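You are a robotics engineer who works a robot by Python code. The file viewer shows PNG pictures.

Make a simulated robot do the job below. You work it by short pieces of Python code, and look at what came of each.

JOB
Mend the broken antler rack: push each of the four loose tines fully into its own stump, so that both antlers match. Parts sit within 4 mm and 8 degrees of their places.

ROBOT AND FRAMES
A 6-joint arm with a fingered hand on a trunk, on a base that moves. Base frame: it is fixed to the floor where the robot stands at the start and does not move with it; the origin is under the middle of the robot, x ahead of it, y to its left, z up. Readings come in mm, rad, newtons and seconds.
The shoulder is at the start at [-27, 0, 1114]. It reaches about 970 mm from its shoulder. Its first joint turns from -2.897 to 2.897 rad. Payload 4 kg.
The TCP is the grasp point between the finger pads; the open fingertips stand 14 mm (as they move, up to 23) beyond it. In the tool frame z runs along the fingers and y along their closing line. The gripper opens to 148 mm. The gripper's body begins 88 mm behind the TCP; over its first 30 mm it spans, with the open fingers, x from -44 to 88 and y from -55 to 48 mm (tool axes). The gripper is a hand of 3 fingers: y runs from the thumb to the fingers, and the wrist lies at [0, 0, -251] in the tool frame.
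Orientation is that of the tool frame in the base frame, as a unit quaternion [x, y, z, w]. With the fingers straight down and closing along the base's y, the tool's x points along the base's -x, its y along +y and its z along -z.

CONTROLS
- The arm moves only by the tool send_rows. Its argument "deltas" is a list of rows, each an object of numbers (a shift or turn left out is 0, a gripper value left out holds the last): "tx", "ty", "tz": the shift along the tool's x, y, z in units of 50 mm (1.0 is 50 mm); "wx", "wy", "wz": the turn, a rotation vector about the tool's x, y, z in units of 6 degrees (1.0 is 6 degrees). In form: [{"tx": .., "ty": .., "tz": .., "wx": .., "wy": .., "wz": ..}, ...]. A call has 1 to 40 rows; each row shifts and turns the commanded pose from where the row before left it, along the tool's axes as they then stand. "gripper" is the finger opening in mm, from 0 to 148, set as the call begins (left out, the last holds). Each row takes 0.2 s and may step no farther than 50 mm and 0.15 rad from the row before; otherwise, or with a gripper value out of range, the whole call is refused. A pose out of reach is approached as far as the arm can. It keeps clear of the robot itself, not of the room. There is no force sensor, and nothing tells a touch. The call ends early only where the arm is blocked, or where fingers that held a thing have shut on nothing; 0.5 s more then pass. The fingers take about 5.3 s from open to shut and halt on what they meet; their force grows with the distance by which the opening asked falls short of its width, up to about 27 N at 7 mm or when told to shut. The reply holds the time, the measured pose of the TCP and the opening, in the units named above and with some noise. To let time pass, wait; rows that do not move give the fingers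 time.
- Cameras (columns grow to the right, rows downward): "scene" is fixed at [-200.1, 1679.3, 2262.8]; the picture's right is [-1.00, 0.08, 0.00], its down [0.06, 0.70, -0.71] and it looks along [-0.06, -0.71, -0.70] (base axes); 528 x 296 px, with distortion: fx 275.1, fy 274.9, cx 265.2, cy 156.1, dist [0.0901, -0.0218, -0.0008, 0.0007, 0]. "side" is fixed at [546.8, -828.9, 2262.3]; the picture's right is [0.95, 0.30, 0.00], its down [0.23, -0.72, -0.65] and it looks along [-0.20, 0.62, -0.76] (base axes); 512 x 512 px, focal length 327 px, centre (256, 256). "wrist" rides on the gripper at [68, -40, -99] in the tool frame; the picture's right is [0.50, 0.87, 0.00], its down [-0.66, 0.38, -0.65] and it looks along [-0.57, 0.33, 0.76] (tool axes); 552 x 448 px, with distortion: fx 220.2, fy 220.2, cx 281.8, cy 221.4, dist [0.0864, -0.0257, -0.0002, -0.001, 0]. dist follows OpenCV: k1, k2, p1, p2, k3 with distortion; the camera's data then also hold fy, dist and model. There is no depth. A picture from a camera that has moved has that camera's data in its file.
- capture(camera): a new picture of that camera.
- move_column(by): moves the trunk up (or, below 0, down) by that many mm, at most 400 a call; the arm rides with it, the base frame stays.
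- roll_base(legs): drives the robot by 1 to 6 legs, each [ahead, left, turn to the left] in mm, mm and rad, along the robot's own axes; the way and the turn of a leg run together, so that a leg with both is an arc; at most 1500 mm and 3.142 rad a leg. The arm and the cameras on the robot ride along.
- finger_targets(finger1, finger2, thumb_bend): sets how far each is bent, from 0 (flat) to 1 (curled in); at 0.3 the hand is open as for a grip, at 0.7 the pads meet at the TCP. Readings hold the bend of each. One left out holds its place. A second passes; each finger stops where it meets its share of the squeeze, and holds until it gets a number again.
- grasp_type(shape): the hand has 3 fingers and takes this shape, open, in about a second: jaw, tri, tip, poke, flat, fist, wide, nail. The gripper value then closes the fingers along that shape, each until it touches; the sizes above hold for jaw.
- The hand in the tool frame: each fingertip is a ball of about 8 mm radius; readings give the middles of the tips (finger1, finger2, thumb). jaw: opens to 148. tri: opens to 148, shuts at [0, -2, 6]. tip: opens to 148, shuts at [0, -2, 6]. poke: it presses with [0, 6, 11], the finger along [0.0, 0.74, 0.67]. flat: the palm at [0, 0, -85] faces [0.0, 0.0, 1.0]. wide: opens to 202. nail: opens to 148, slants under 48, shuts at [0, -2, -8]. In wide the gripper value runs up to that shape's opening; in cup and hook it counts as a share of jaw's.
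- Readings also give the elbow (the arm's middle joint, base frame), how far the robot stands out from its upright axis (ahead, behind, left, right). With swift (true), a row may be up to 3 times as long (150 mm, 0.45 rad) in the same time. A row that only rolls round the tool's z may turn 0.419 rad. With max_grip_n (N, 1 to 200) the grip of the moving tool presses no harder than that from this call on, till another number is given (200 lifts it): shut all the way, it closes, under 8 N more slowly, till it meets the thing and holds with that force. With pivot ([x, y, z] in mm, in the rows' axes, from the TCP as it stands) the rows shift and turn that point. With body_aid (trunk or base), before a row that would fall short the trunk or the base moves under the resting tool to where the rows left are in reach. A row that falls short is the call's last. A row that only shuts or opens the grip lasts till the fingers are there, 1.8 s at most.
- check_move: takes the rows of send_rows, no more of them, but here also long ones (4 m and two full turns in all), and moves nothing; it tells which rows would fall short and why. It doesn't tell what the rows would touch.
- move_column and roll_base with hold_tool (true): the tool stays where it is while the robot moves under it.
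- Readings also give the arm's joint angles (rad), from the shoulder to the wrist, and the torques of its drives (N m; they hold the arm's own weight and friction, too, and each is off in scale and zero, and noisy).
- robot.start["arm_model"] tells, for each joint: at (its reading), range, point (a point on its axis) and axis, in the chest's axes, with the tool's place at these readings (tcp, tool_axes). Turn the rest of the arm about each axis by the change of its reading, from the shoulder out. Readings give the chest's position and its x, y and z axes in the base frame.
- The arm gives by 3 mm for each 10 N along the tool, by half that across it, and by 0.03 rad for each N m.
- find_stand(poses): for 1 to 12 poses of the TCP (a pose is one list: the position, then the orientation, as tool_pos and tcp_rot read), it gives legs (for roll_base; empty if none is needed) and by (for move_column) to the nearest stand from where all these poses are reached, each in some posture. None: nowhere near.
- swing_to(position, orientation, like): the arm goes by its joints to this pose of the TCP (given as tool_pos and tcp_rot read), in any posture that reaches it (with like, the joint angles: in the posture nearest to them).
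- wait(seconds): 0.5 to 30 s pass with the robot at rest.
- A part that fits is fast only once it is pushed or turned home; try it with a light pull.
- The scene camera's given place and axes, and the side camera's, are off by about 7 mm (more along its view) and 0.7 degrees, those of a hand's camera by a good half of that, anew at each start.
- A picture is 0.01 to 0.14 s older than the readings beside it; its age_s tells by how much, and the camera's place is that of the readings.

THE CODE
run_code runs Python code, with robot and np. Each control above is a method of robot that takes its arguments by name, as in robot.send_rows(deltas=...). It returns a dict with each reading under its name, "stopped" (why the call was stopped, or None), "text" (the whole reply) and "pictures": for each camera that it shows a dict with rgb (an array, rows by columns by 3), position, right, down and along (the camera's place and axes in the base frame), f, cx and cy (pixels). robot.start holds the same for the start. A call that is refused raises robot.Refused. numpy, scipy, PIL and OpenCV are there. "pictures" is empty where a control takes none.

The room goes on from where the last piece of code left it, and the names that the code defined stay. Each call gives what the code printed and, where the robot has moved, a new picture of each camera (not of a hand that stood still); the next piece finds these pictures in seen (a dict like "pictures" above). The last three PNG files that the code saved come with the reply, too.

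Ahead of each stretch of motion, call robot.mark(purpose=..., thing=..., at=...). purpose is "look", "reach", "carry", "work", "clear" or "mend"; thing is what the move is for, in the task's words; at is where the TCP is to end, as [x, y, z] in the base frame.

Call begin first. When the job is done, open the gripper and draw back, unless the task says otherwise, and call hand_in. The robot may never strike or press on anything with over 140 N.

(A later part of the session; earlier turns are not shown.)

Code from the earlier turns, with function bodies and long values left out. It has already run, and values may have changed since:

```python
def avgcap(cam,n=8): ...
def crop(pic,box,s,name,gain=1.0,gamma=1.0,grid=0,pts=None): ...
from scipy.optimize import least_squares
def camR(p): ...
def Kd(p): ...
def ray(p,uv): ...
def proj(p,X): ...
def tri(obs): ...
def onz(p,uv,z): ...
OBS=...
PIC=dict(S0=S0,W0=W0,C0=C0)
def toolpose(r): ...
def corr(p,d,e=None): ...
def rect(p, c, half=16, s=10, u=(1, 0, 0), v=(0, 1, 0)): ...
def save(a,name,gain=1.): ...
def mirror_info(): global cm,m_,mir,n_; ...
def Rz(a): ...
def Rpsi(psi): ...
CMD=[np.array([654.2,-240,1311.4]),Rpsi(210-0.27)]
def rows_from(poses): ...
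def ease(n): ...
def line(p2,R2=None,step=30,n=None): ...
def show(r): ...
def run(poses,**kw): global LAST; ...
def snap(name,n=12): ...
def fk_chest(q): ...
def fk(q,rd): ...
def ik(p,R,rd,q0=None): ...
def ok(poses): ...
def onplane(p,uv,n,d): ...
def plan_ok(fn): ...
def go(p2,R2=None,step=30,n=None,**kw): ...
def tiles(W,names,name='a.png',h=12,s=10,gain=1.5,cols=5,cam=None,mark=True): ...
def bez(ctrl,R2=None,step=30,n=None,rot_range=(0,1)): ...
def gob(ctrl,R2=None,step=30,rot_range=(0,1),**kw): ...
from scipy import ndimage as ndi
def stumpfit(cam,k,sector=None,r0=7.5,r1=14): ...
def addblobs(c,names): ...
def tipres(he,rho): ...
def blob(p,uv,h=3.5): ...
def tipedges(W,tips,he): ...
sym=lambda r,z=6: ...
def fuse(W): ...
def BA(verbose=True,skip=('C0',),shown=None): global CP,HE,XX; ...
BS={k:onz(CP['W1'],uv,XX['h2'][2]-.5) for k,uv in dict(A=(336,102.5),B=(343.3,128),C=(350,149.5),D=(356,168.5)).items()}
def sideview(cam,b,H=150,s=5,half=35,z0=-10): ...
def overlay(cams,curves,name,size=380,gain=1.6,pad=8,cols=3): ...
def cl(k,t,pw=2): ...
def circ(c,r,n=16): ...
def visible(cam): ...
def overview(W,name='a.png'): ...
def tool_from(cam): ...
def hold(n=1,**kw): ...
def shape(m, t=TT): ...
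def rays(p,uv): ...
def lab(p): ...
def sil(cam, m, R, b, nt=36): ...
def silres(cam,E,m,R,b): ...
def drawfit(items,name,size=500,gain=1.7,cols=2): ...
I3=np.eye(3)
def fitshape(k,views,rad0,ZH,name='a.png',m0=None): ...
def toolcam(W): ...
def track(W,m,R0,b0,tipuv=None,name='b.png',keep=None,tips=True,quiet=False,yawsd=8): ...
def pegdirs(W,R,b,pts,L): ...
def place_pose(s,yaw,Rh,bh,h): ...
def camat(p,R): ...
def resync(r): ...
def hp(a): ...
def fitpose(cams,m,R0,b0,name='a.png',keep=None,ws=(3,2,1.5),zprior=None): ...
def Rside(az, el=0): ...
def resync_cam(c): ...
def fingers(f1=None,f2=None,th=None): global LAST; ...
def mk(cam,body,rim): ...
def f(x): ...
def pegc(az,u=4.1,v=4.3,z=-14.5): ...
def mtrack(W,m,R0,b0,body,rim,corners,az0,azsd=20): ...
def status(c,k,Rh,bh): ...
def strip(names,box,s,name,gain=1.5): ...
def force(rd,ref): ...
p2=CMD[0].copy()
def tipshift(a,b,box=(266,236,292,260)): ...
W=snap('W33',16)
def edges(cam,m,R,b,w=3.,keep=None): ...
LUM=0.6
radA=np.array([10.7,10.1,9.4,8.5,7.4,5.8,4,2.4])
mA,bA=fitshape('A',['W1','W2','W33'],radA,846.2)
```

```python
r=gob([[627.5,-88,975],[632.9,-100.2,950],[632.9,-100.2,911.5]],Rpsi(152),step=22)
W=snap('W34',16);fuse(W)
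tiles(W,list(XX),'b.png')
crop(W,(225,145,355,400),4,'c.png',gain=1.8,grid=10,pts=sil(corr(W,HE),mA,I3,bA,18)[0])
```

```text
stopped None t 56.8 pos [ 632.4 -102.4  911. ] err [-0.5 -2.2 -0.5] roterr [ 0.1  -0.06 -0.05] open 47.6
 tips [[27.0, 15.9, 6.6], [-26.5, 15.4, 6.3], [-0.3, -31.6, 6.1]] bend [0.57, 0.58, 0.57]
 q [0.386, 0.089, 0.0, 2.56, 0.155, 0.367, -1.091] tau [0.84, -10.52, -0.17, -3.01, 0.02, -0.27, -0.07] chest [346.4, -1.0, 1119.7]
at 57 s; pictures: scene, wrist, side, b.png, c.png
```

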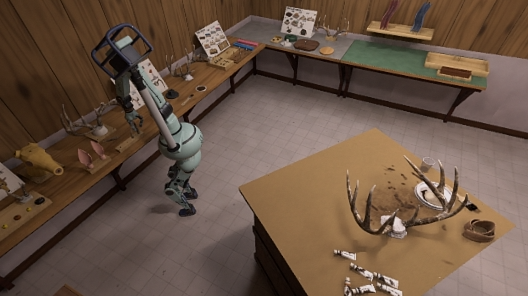

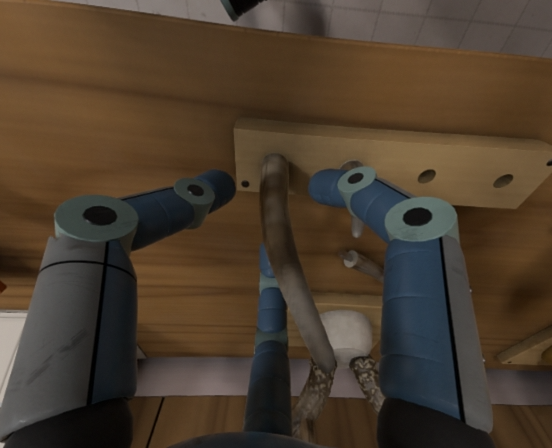

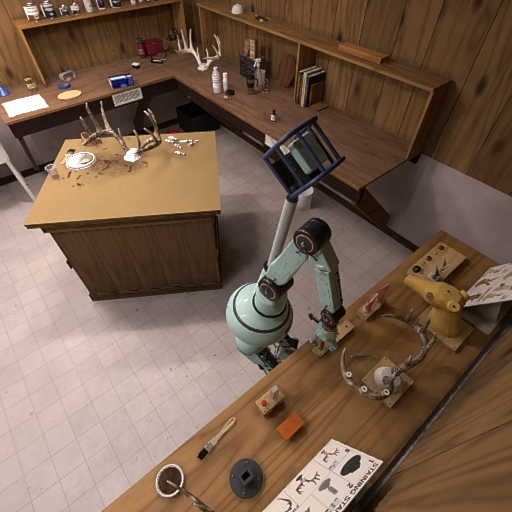

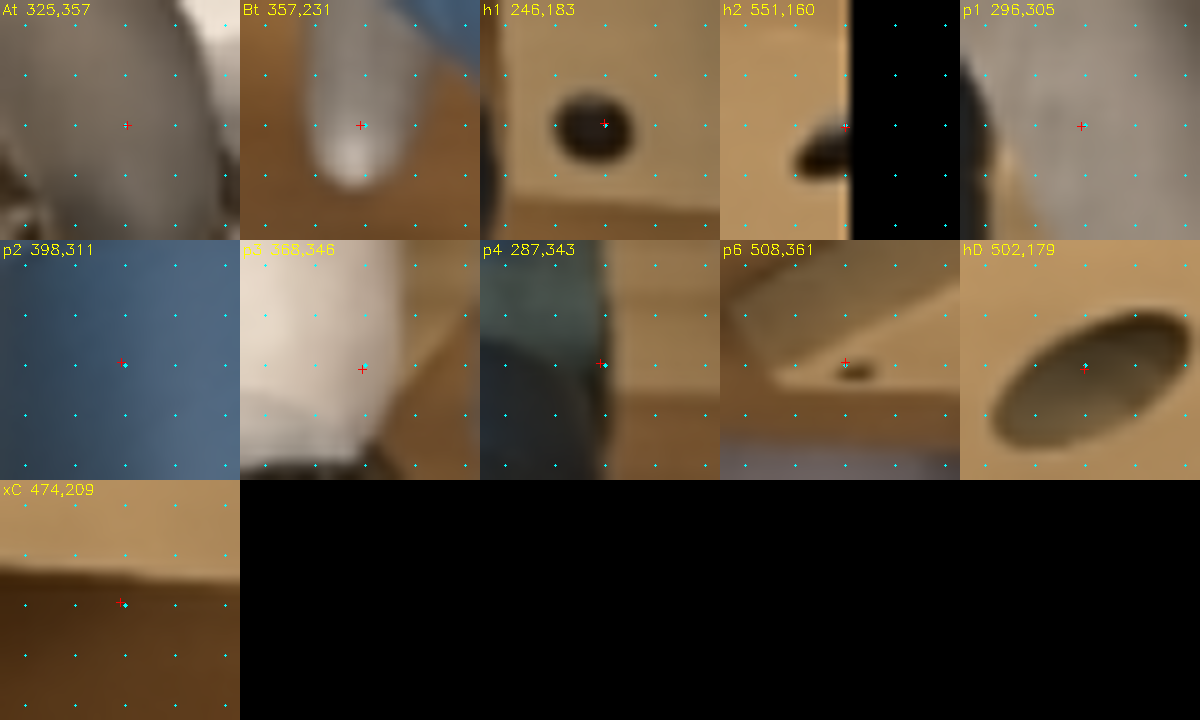

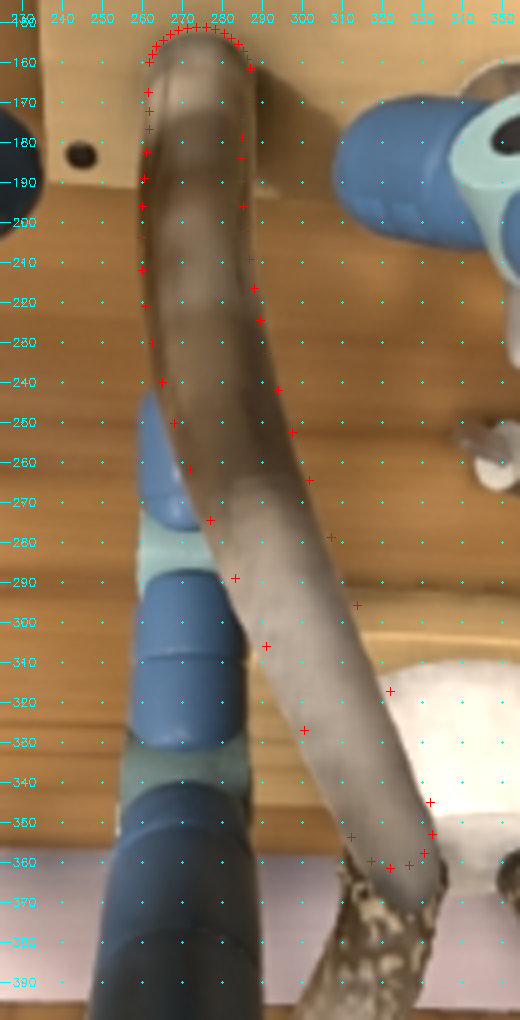

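```python
OBS['W34']=dict(h1=blob(W,(244.8,183.4),5.5),hD=(502.6,180.6),p6=(509,361.6),Bt=(356,233.2),At=(326.5,365.5))
BA(False);print(XX['At'],XX['Bt'])
LUM=0.8
m0=np.r_[XX['At']-bA-[0,0,.7],3,-7,-5,12,radA]
mA,bA=fitshape('A',['W1','W2','W33','W34'],radA,846.2,m0=m0)
pt,Rt=tool_from(CP['W34']);Rh0,bh0=Rt.T,Rt.T@(bA-pt);print(bh0,pt-CMD[0],Rh0@shape(mA,59/mA[2])[0][0]+bh0,shape(mA,59/mA[2])[1])
```

```text
[623.25 -79.42 986.54] [658.65 -63.48 917.69]
shape [ -10.51   22.65  139.54    3.41  -15.53   -2.83   28.17   10.13    8.03    8.65    7.89    7.13    5.52    3.81    2.31  633.54 -101.85] med 0.15396174846670918 lean az 114.9012579868042 24.967864631336322
[-0.57  0.55 64.44] [-0.02 -1.64 -0.86] [1.05 0.78 5.44] [8.05]
at 57 s; pictures: a.png
```

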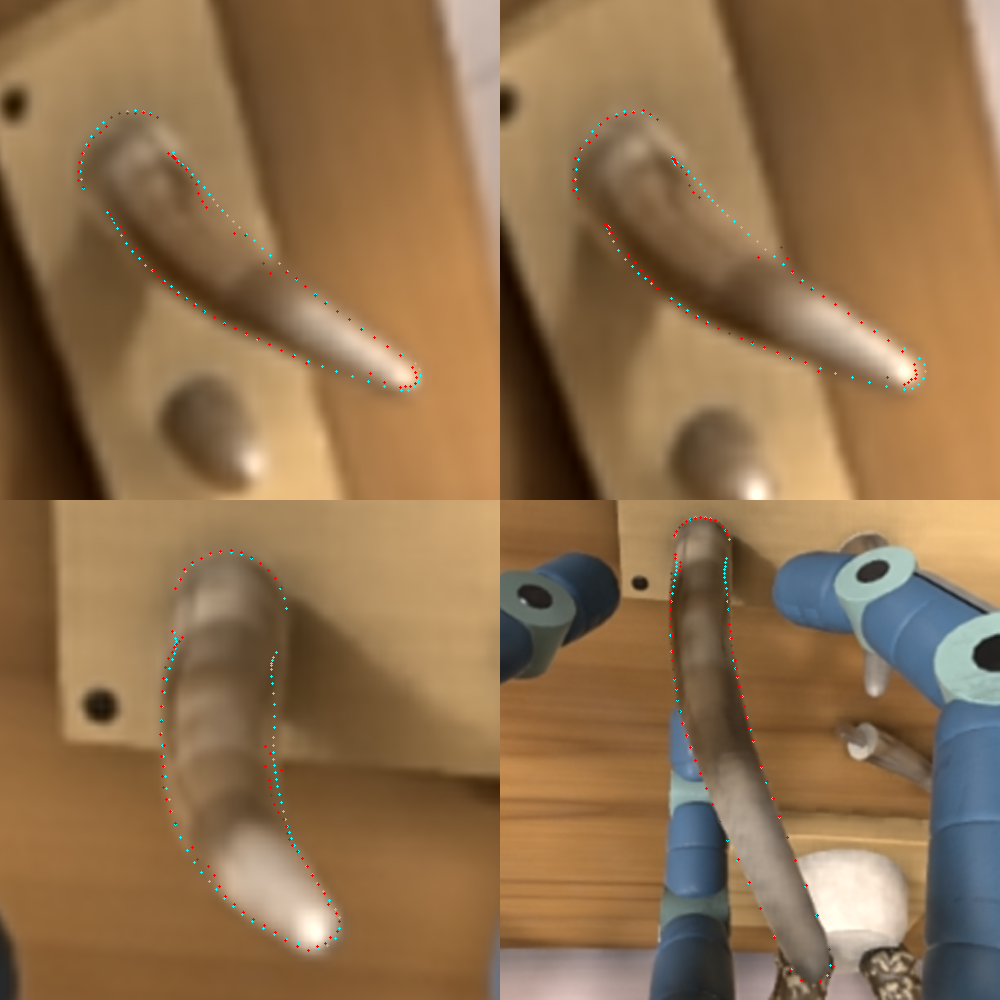

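```python
def fitshape(k,views,rad0,ZH,name='a.png',m0=None,rsd=.15):
    b=np.r_[BS[k][:2],ZH];m=np.r_[XX[k+'t']-b,0,0,0,0,rad0] if m0 is None else m0;x=np.r_[m,b[:2]]
    for w in (2.,1.5,1.3):
        Es=[edges(CP[c],x[:15],I3,np.r_[x[15:],ZH],w*(1.6 if np.linalg.norm(CP[c]['position']-b)<200 else 1)) for c in views]
        f=lambda x:np.concatenate([silres(CP[c],E,x[:15],I3,np.r_[x[15:],ZH])/.35 for c,E in zip(views,Es)]+[x[3:7]/10,(x[7:15]-rad0)/(rsd*np.array([.5,.5,.7,1,2,3,3,3]))])
        s=least_squares(f,x,loss='soft_l1');x=s.x
    print('shape',x,'med',np.median(abs(s.fun))*.35,'lean az',np.degrees(np.arctan2(x[1],x[0])),np.hypot(x[0],x[1]))
    drawfit([(CP[c],E,x[:15],I3,np.r_[x[15:],ZH]) for c,E in zip(views,Es)],name)
    return x[:15],np.r_[x[15:],ZH]
radA=np.array([10.5,10.0,9.3,8.4,7.3,5.7,3.9,2.3])
mA,bA=fitshape('A',['W1','W2','W33','W34'],radA,846.4,m0=np.r_[mA[:7],radA])
pt,Rt=tool_from(CP['W34']);Rh0,bh0=Rt.T,Rt.T@(bA-pt);print(bh0)
r=hold(1,gripper=13)
W=snap('W35',12);fuse(W)
strip(['W34','W35'],(235,140,375,400),4,'b.png',1.8)
print(force(r,PIC['W34']['read']))
```

```text
shape [ -10.85   22.41  139.32    2.09  -19.98   -4.69   33.05   10.45    9.85    8.76    7.96    7.1     5.53    3.79    2.31  634.03 -101.64] med 0.21894358503011255 lean az 115.83334539453014 24.89635311017852
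[-0.65  1.08 64.24]
stopped None t 58.3 pos [ 632.5 -102.4  911.2] err [-0.4 -2.2 -0.3] roterr [-0.06 -0.1  -0.05] open 21.3
 tips [[12.2, 6.7, 4.0], [-12.0, 6.1, 3.5], [-0.2, -14.6, 3.0]] bend [0.68, 0.68, 0.65]
 q [0.386, 0.087, 0.0, 2.56, 0.155, 0.365, -1.091] tau [0.59, -10.14, 0.16, -3.29, -0.06, -0.19, -0.04] chest [346.4, -1.0, 1119.7]
[-0.94 -0.4   1.67]
at 58 s; pictures: scene, wrist, side, a.png, b.png
```

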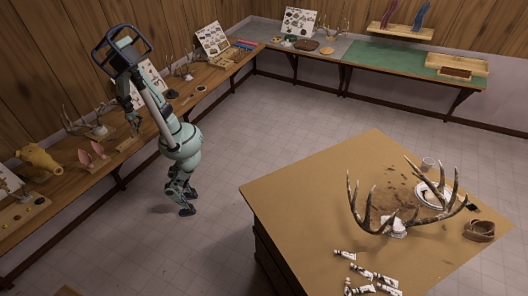

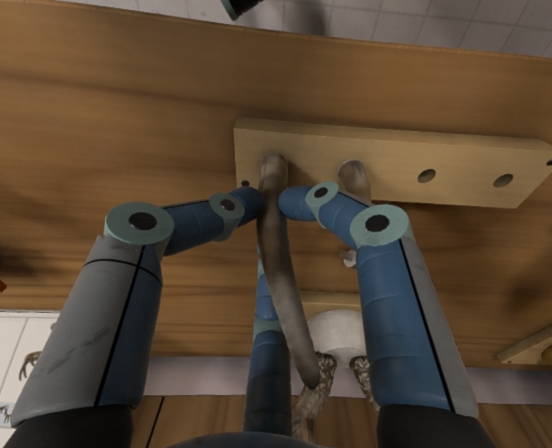

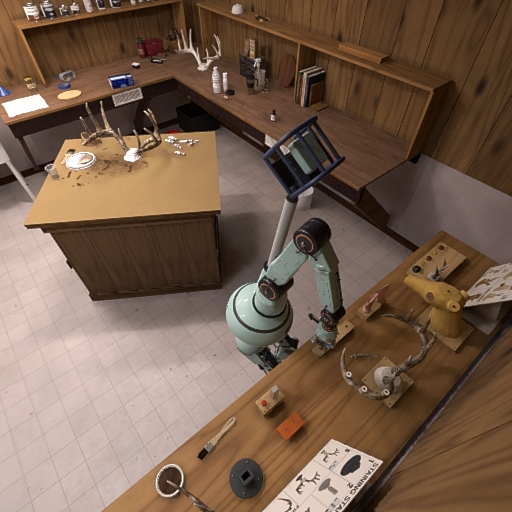

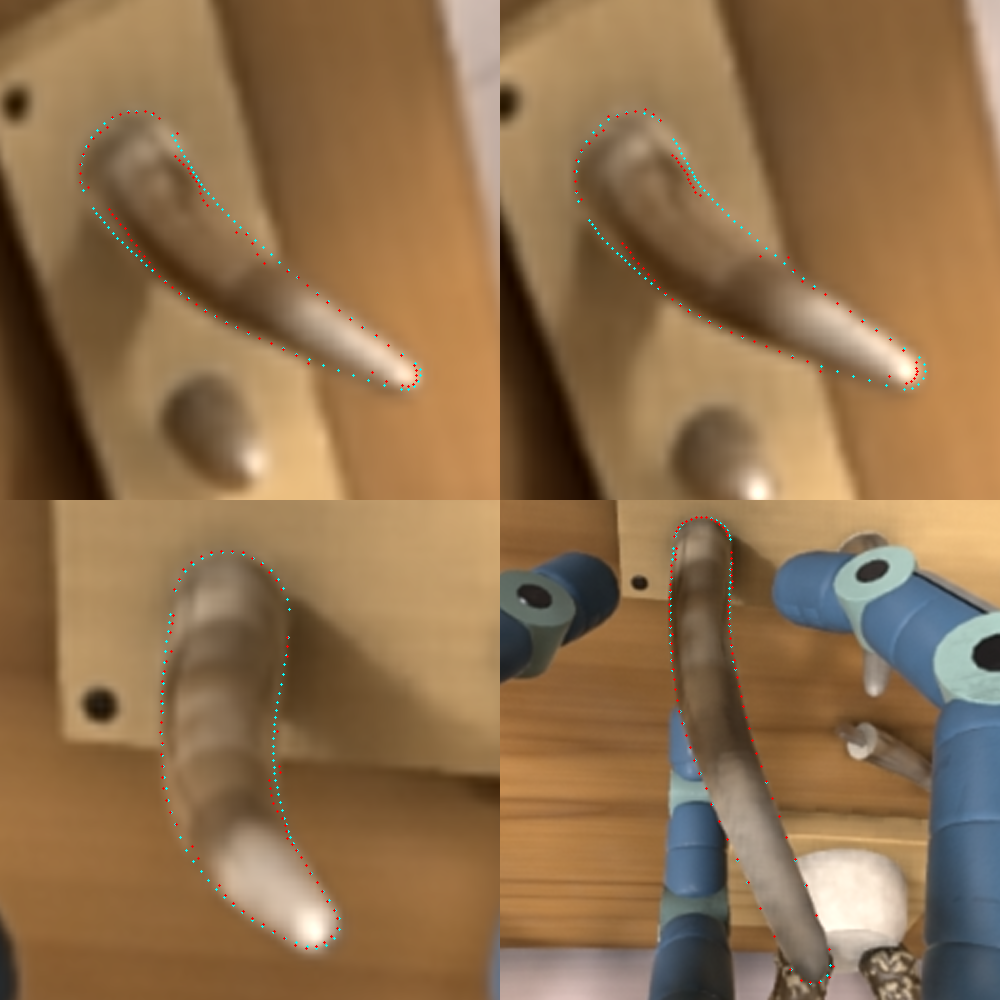

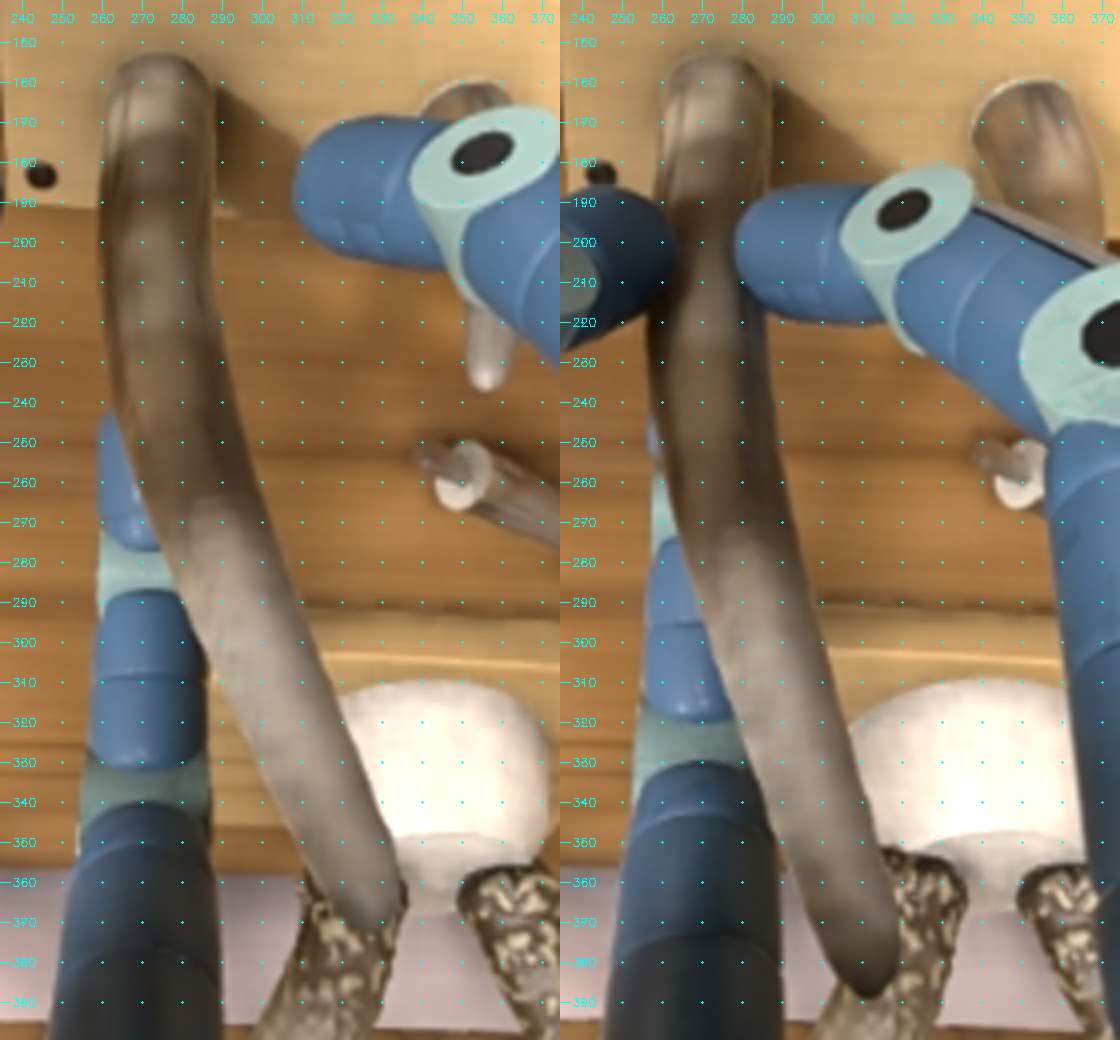

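```python
robot.mark(purpose="carry",thing="loose tine (longest)",at=[887,-284,1120])
p0=CMD[0].copy()
r=run(plan_ok(lambda i:[(p0+[0,0,z],CMD[1]) for z in (4,10,18,28,40,55)]))
W=snap('W36',20);fuse(W)
Rh,bh=track(PIC['W35'],mA,Rh0,bh0,(311,380),name=None,yawsd=4)
Rh,bh=track(W,mA,Rh0,bh0,(311,380),name='a.png',yawsd=4)
strip(['W34','W35','W36'],(250,135,300,190),8,'b.png',1.6)
tiles(W,list(XX),'c.png')
```

```text
stopped None t 60.0 pos [ 633.5 -101.4  965.9] err [ 0.6 -1.2 -0.6] roterr [ 0.04 -0.16 -0.05] open 21.3
 tips [[12.2, 6.7, 4.0], [-11.7, 6.3, 3.0], [0.4, -13.5, 3.4]] bend [0.68, 0.68, 0.65]
 q [0.398, -0.08, 0.0, 2.517, 0.105, 0.576, -1.045] tau [0.68, -8.71, 0.16, -4.49, -0.15, -0.15, -0.03] chest [346.5, -1.0, 1119.7]
change [-0.79 -1.57 -1.97 -0.82  1.35 -0.32] sd [0.25 0.15 0.22 0.18 0.19 0.88] med 0.19 fing [6.04 5.63 5.91]
 foot in tool [-0.04  0.37 62.28] axis [-0.02 -0.01 -1.  ]
change [-0.9  -1.51 -2.03 -0.36  1.36 -1.77] sd [0.26 0.15 0.24 0.15 0.19 0.85] med 0.14 fing [6.12 5.39 4.85]
 foot in tool [-0.14 -0.03 62.22] axis [-0.02 -0.01 -1.  ]
at 60 s; pictures: scene, wrist, side, a.png, b.png, c.png
```

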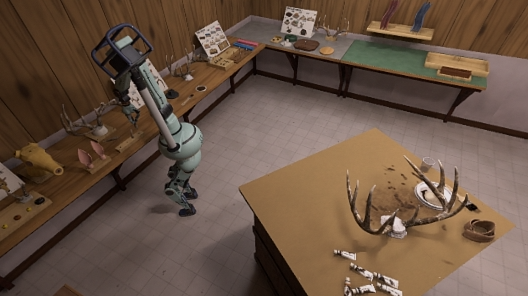

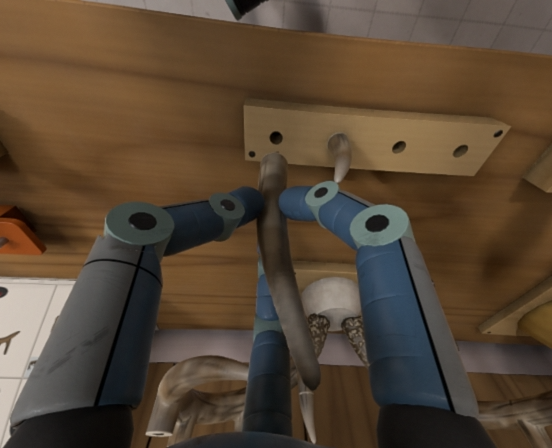

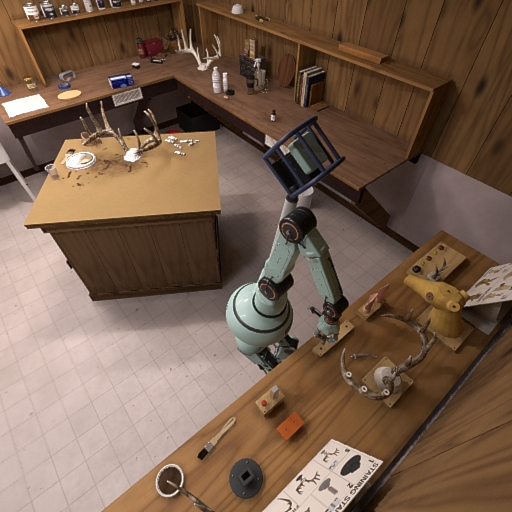

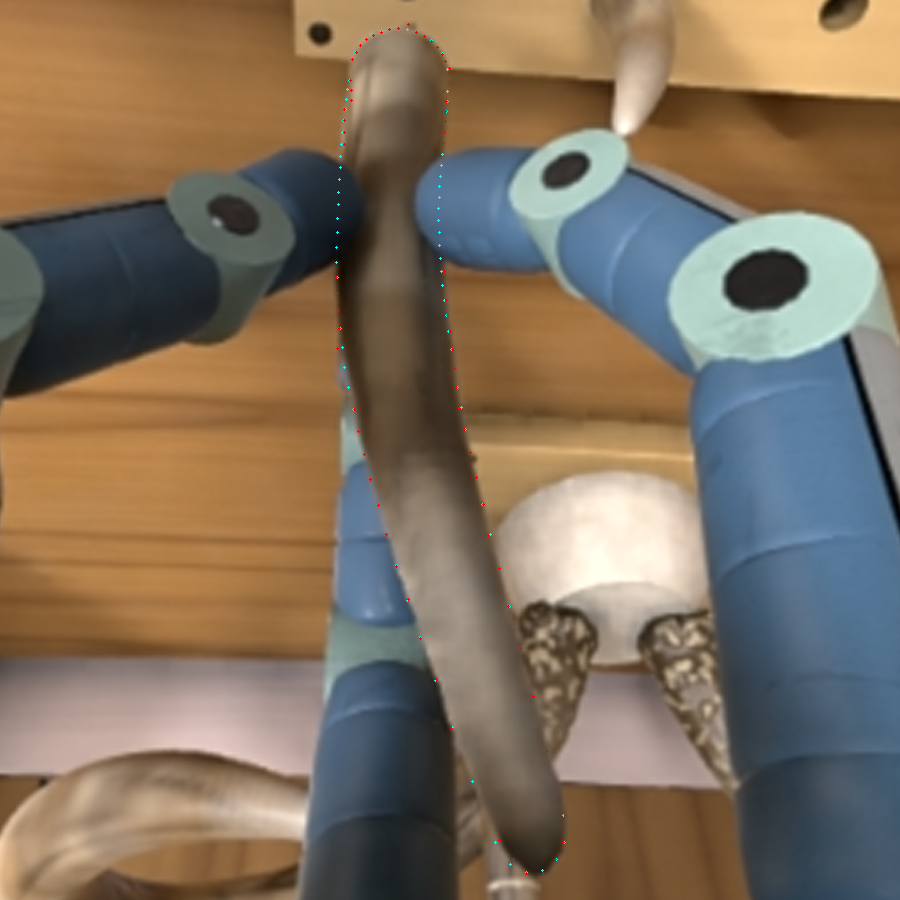

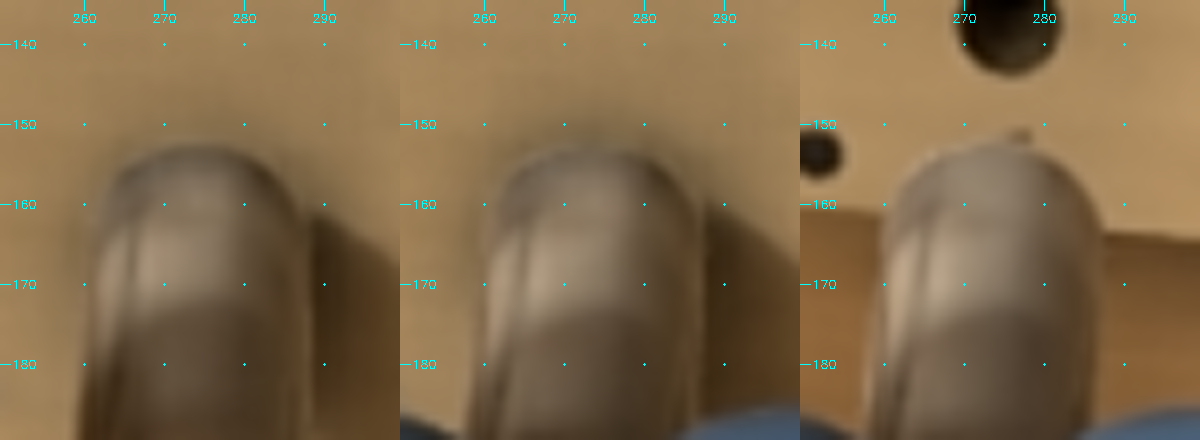

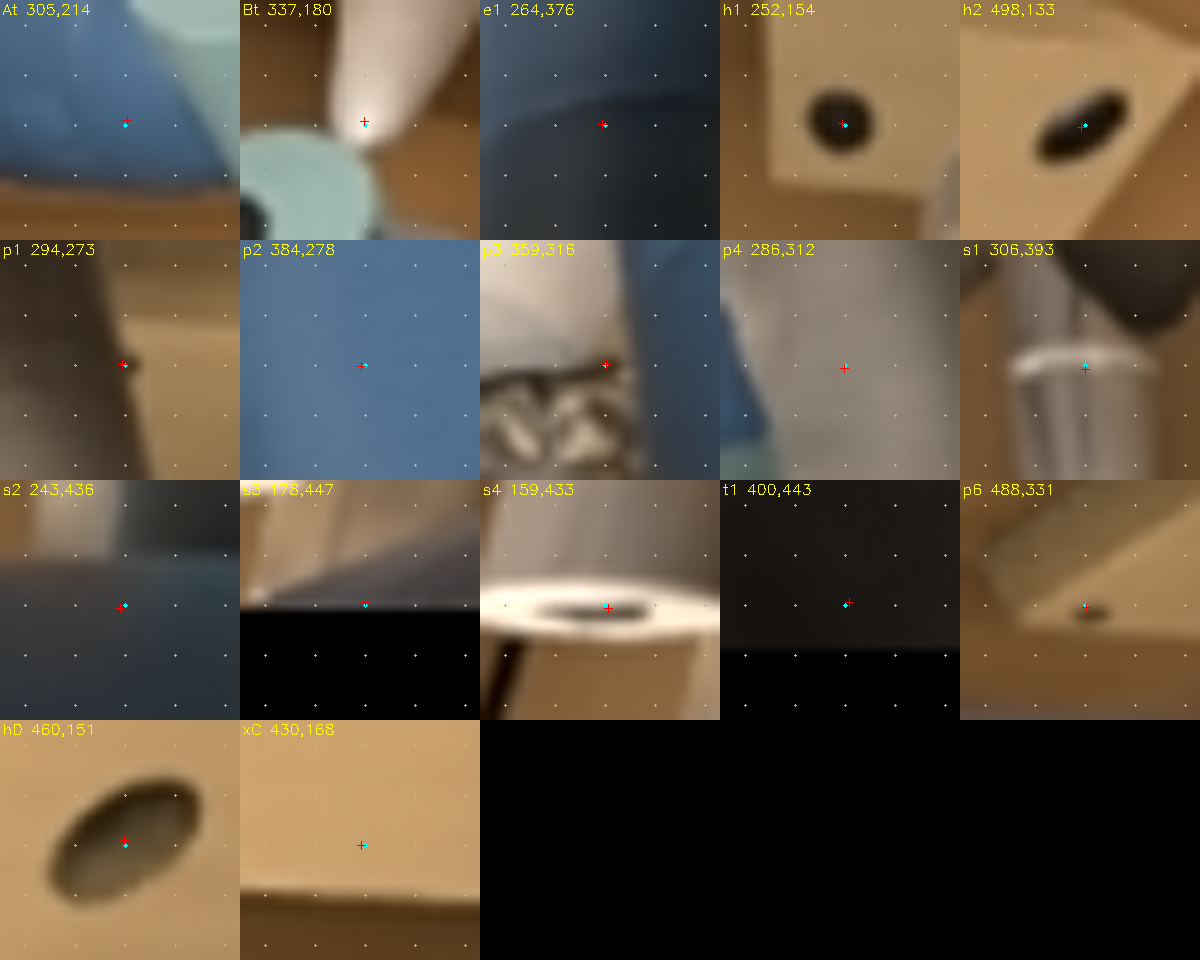

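```python
OBS['W36']=dict(h1=blob(W,(251.5,153.7),4.8),h2=blob(W,(497.6,133.2),6),hD=(459.9,150.6),p6=(488.6,331.8),Bt=(336.7,179.5))
for c in OBS:
    if 'At' in OBS[c]: OBS[c]['xA']=OBS[c].pop('At')
XX.pop('At')
for az in (160,165,170,175,180): print(az,proj(toolcam(W),pegc(az)@Rh.T+bh)[:2].ravel())
yawA=-22
pe,Re=place_pose(XX['s2'],yawA,Rh,bh,50)
path=bez([[633,-100,1130],[700,-125,1175],pe],Re,step=24)
obst=np.array([XX['e1'],XX['s4'],XX['s3'],XX['s1']+[-4,7,45],[700,-200,1012]])
print([(int(p[2]),int(np.linalg.norm(obst-(p+R@(bh-18*Rh[:,2])),axis=1).min())) for p,R in path],ok(path))
```

```text
160 [268.24 152.94 278.81 151.29]
165 [267.92 153.47 278.27 150.93]
170 [267.66 154.03 277.7  150.62]
175 [267.45 154.6  277.1  150.35]
180 [267.3  155.19 276.48 150.13]
[(974, 155), (989, 143), (1012, 126), (1034, 111), (1057, 96), (1078, 82), (1097, 69), (1114, 57), (1126, 48), (1135, 45), (1141, 49), (1144, 61), (1145, 76), (1145, 85), (1144, 84), (1141, 84), (1139, 75), (1135, 72), (1132, 77), (1129, 83), (1127, 86)] every row is in reach
at 60 s; pictures: scene, wrist, side
```

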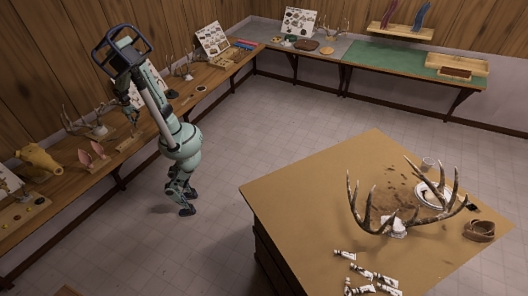

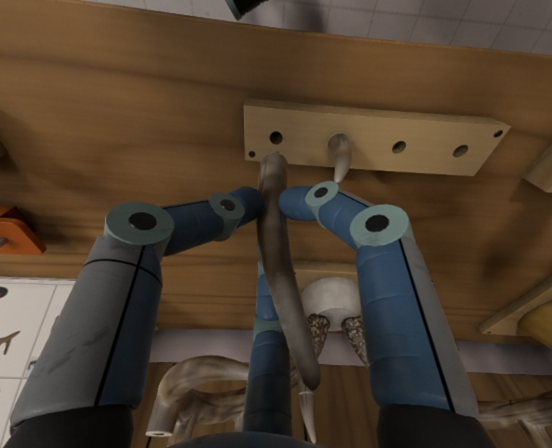

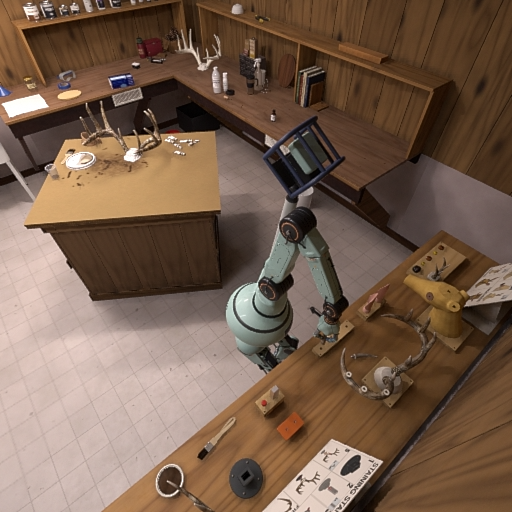

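```python
yawA=-24
pe,Re=place_pose(XX['s2'],yawA,Rh,bh,50)
robot.mark(purpose="carry",thing="loose tine (longest)",at=pe.tolist())
r=gob([[633,-100,1130],[700,-125,1175],pe],Re,step=24)
W=snap('W37',20);fuse(W)
if not r['stopped']:
    Rh,bh=track(W,mA,Rh,bh,name='a.png',yawsd=2)
tiles(W,list(XX),'b.png',h=20,s=6,gain=1.2)
crop(W,(250,120,302,175),16,'c.png',gain=1.5,grid=10)
```

```text
stopped None t 64.9 pos [ 888.8 -287.5 1125.1] err [ 1.08 -4.47 -2.84] roterr [ 0.07 -0.11 -0.02] open 21.3
 tips [[12.1, 6.0, 4.3], [-11.6, 6.6, 3.3], [0.6, -14.1, 2.8]] bend [0.68, 0.69, 0.65]
 q [0.531, 0.459, 0.0, 1.183, 0.052, 1.367, -0.651] tau [1.86, -19.39, 0.01, -7.18, -0.01, -0.24, -0.07] chest [346.3, -0.8, 1119.7]
change [ 0.46 -0.32 -0.06 -0.19 -0.11 -0.94] sd [0.26 0.14 0.24 0.14 0.2  0.77] med 0.13 fing [5.45 5.99 5.14]
 foot in tool [ 0.23 -0.16 62.16] axis [-0.02 -0.01 -1.  ]
at 65 s; pictures: scene, wrist, side, a.png, b.png, c.png
```

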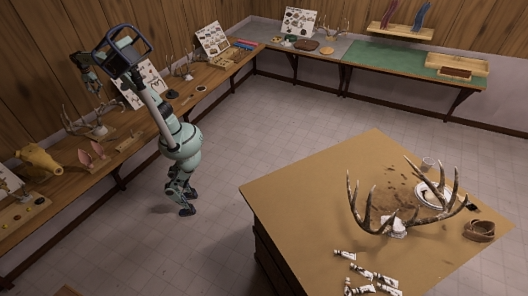

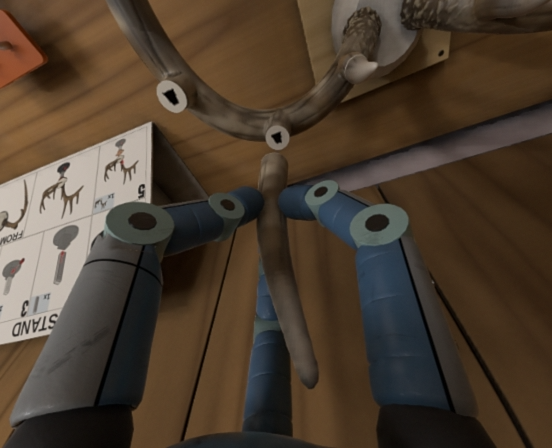

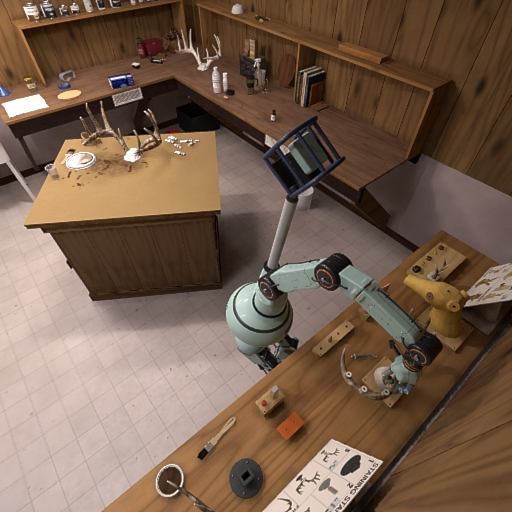

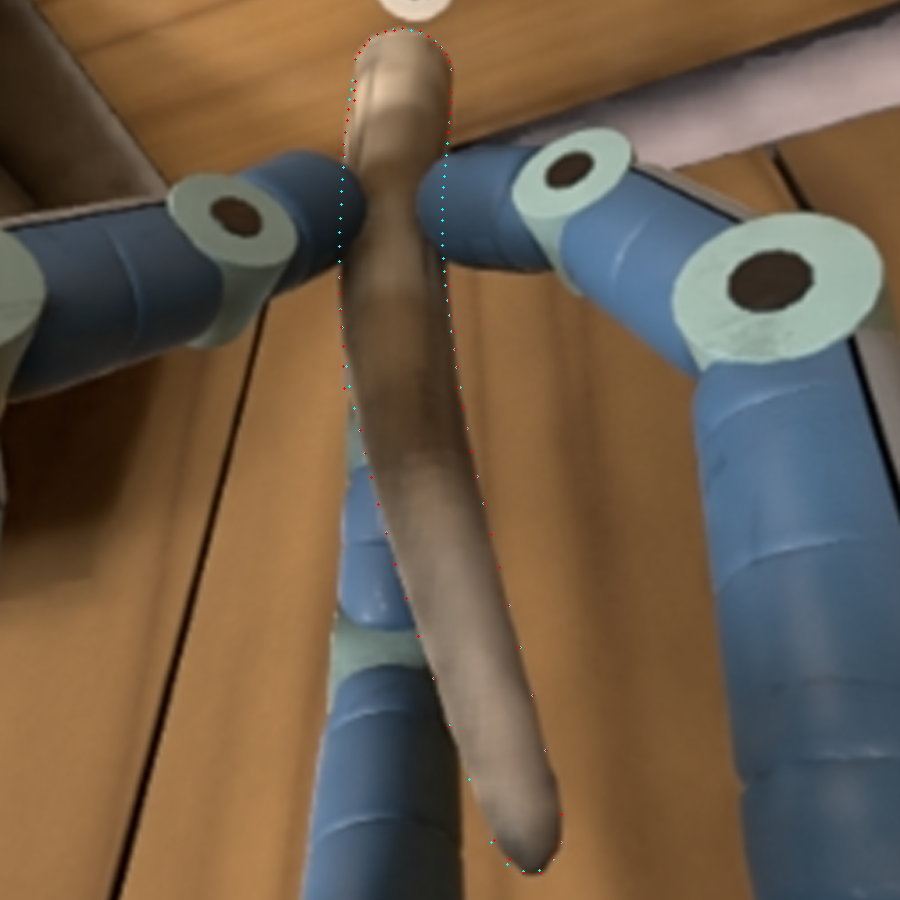

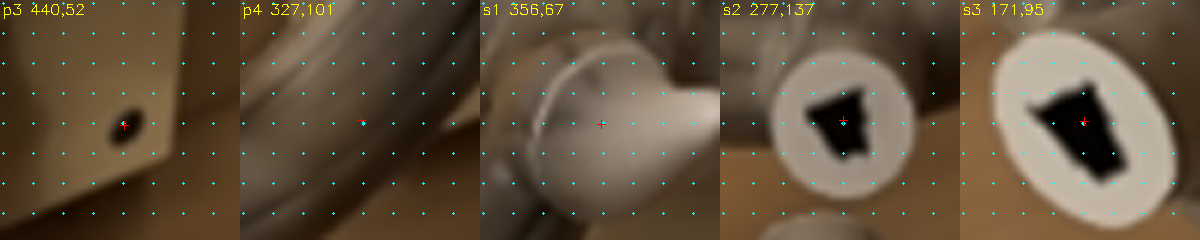

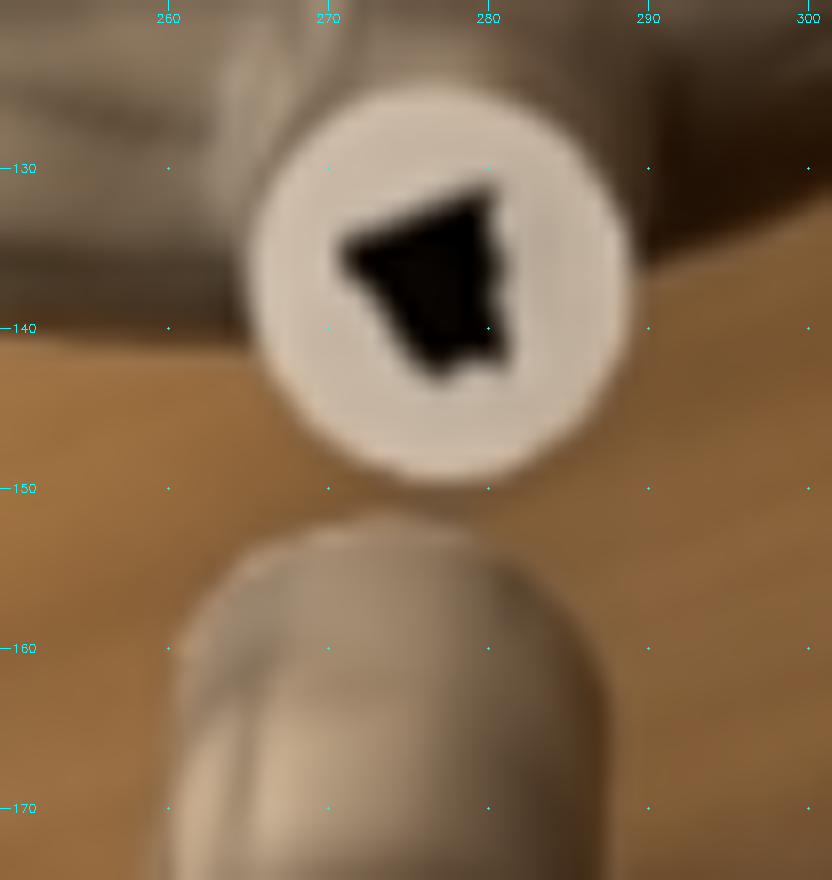

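```python
OBS['W37']=dict(p3=blob(W,(440.6,52.6),4.8));addblobs('W37',['s2','s3'])
BA(False);print(XX['s2'],XX['s3'],HE[:3])
status('W37','s2',Rh,bh);resync_cam('W37')
pe,Re=place_pose(XX['s2'],yawA,Rh,bh,20)
r=go(pe,Re,n=3)
W=snap('W38',16);fuse(W)
Rh,bh=track(W,mA,Rh,bh,name=None,yawsd=2)
def localize(c,blobs={},stumps={}):
    cam0=corr(PIC[c],HE);o={}
    for k,h in blobs.items(): o[k]=blob(PIC[c],proj(cam0,XX[k])[0],h)
    for k,sec in stumps.items():
        uv,rad,e=stumpfit(cam0,k,sec);o[k]=uv;print(k,'rad',rad,'e',e,np.array(uv)-proj(cam0,XX[k])[0])
    f=lambda e:np.r_[e/np.array([.6,.6,.5,.0013,.0013,.0013]),np.concatenate([(proj(corr(PIC[c],HE,e),XX[k])[0]-uv)/.15 for k,uv in o.items()])]
    s=least_squares(f,np.zeros(6));CP[c]=corr(PIC[c],HE,s.x);print(s.x[:3],s.fun[6:]);return CP[c]
cam=localize('W38',dict(p3=5),dict(s3=None,s2=(50,210)))
status('W38','s2',Rh,bh)
crop(W,(250,125,302,180),16,'c.png',gain=1.5,grid=10,pts=np.vstack([proj(cam,circ(XX['s2'],11)),proj(toolcam(W),pegc(171)@Rh.T+bh)]))
```

```text
W37 s2 rad 10.88 e 0.07 [-0.01  1.11]
W37 s3 rad 10.46 e 0.09 [0.27 2.1 ]
[ 887.44 -284.62 1015.89] [ 804.76 -303.67 1029.16] [ 5.11 -2.87  4.44]
foot rel [ 0.5  -2.62 47.33] peg end rel [ 0.57 -2.65 29.83] axis [-0.  0.  1.] yaw -23.11267660773299
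cmd err [ 0.59 -3.06 -2.58] [-0.04 -0.05 -0.06]
stopped None t 66.0 pos [ 889.  -281.4 1099.3] err [0.93 2.22 1.27] roterr [ 0.04  0.11 -0.05] open 21.3
 tips [[12.1, 6.9, 4.3], [-11.6, 6.6, 3.3], [0.4, -12.0, 2.9]] bend [0.68, 0.69, 0.65]
 q [0.522, 0.468, 0.0, 1.246, 0.054, 1.3, -0.627] tau [1.84, -20.57, -0.25, -6.9, -0.02, -0.28, -0.09] chest [346.6, -1.0, 1119.7]
change [ 0.07  0.09 -0.19 -0.12 -0.14  0.3 ] sd [0.26 0.15 0.24 0.15 0.2  0.74] med 0.18 fing [5.83 5.98 3.11]
 foot in tool [ 0.16  0.04 61.97] axis [-0.02 -0.01 -1.  ]
s3 rad 10.458593452960102 e 0.058451597474499906 [-0.24  1.06]
s2 rad 10.63938635884374 e 0.09705551731888029 [-0.14  0.15]
[ 0.1   0.4  -0.24] [-0.61 -0.83  0.62 -1.88 -0.21  2.74]
foot rel [ 0.8   1.78 20.97] peg end rel [0.83 1.76 3.47] axis [-0.  0.  1.] yaw -24.404198003175008
at 66 s; pictures: scene, wrist, side, c.png
```

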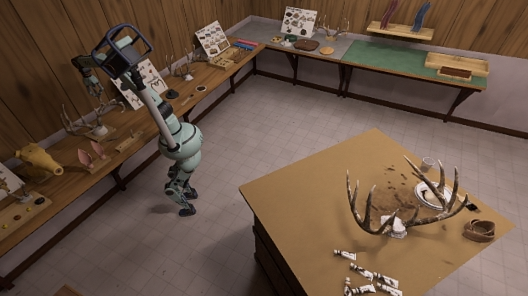

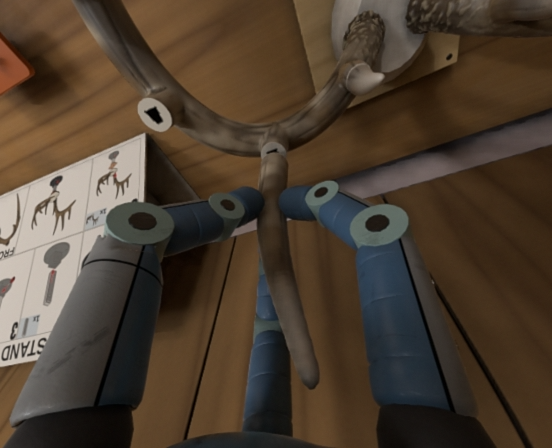

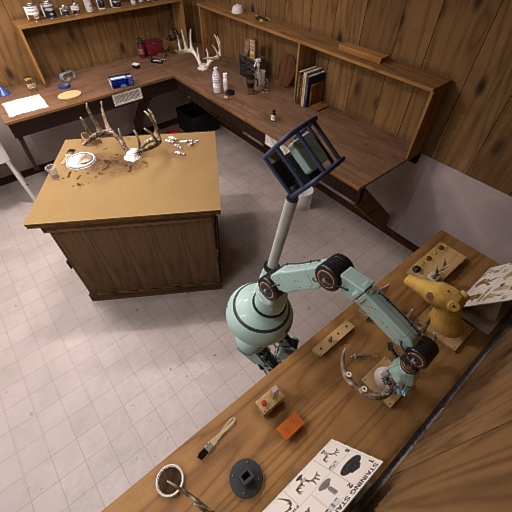

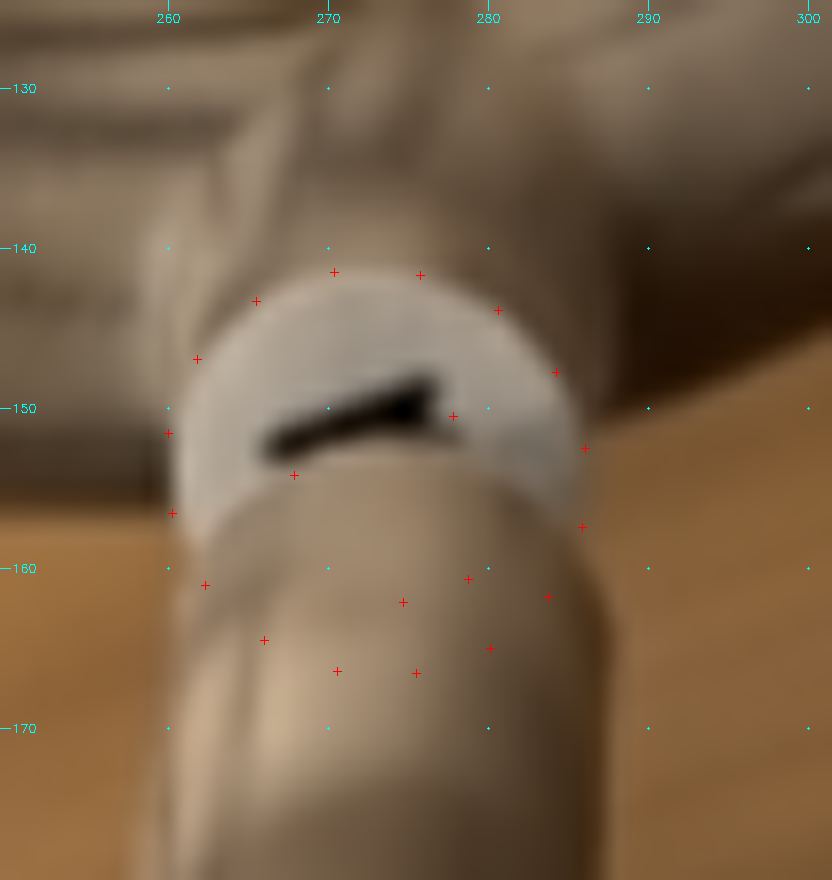

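```python
p0=CMD[0].copy()+[-0.7,-1.6,0]
robot.mark(purpose="work",thing="loose tine (longest)",at=(p0-[0,0,20]).tolist())
r=run([(p0-[0,0,z],CMD[1]) for z in (0.5,2,4,6,9)])
W=snap('W39',12);fuse(W);F=force(r,PIC['W38']['read']);print(F)
d=tipshift('W38','W39',(296,362,322,392));print(d)
cam=localize('W39',dict(p3=5),dict(s3=None))
status('W39','s2',Rh,bh)
strip(['W38','W39'],(250,130,300,180),11,'a.png')
```

```text
stopped None t 67.5 pos [ 887.9 -284.8 1091.2] err [0.53 0.42 2.17] roterr [ 0.05 -0.06  0.03] open 21.4
 tips [[11.8, 6.2, 3.8], [-11.6, 6.6, 3.3], [0.4, -12.0, 2.9]] bend [0.68, 0.69, 0.65]
 q [0.525, 0.471, 0.0, 1.264, 0.056, 1.279, -0.635] tau [1.35, -18.28, 0.18, -6.45, -0.19, -0.24, 0.04] chest [346.3, -0.9, 1119.7]
[-1.47  0.37  3.68]
[-3.4   2.4   0.97]
s3 rad 10.455849588825012 e 0.0603814556147908 [0.61 1.48]
[-0.49  0.44 -0.37] [-0.14  0.1   0.05 -0.28]
foot rel [-0.48 -0.42 12.96] peg end rel [-0.42 -0.44 -4.54] axis [-0.  0.  1.] yaw -24.282367396800996
at 67 s; pictures: scene, wrist, side, a.png
```

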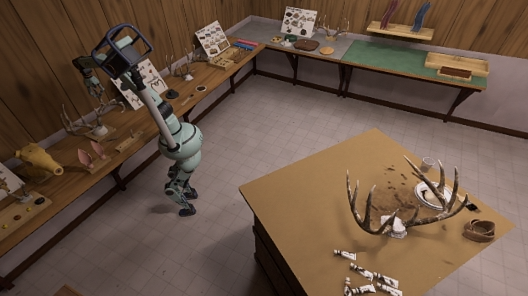

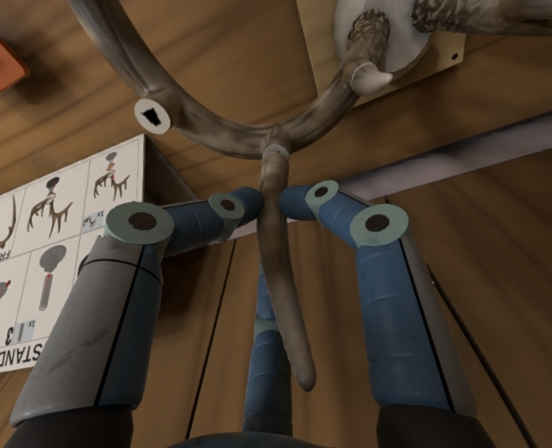

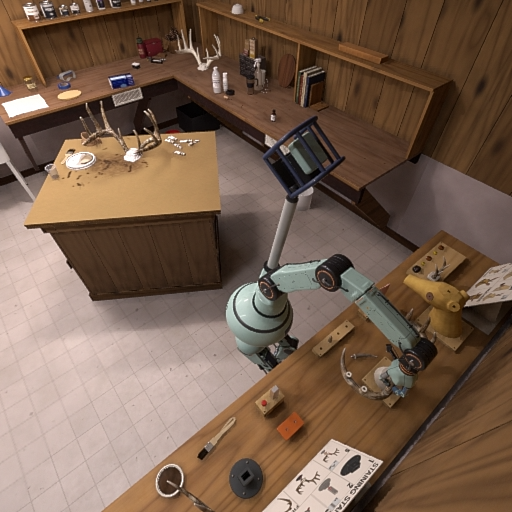

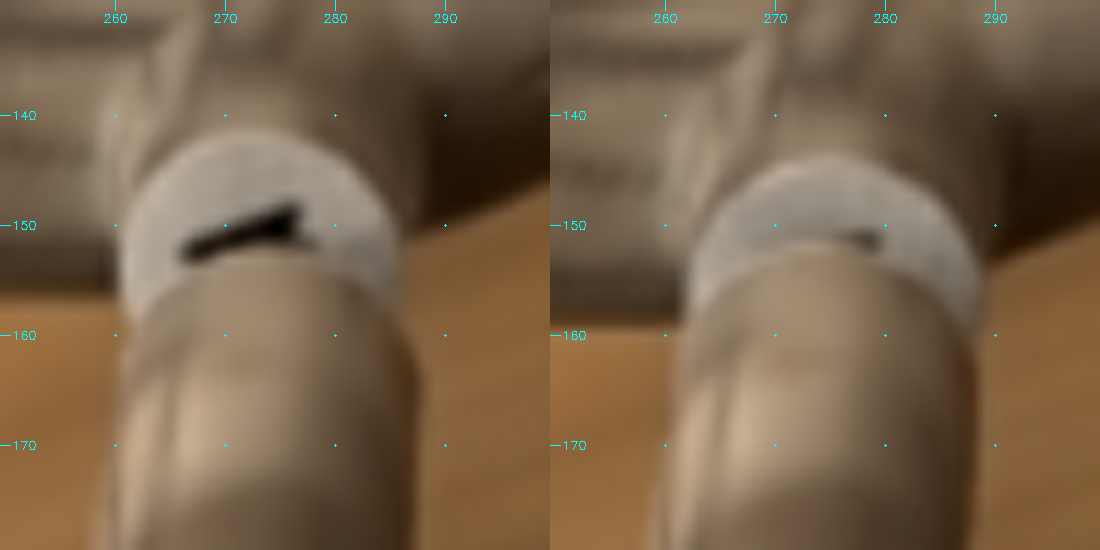

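```python
Ra,ba=track(PIC['W38'],mA,Rh,bh,name=None,yawsd=5,tips=False)
R2,b2=track(W,mA,Rh,bh,(306,382),name='a.png',yawsd=5,tips=False)
status('W39','s2',R2,b2)
save(np.hstack([rect(CP[c],XX[k],half=12,s=15,u=m_,v=-n_) for c,k in (('W32','s2'),('W37','s2'),('W39','s3'))]),'b.png',1.3)
```

```text
change [ 0.02 -0.03  0.01 -0.03 -0.01  0.16] sd [0.26 0.15 0.24 0.15 0.2  0.78] med 0.12 fing [5.83 6.01 3.09]
 foot in tool [ 0.16  0.04 61.98] axis [-0.02 -0.01 -1.  ]
change [ 0.08  0.08 -0.14 -0.26  0.51 -0.56] sd [0.27 0.16 0.23 0.15 0.22 0.72] med 0.18 fing [5.09 5.99 3.18]
 foot in tool [ 0.75  0.38 61.82] axis [-0.03 -0.02 -1.  ]
foot rel [-0.2   0.21 13.1 ] peg end rel [-0.07  0.35 -4.4 ] axis [-0.01 -0.01  1.  ] yaw -23.72010296157352
at 67 s; pictures: a.png, b.png
```

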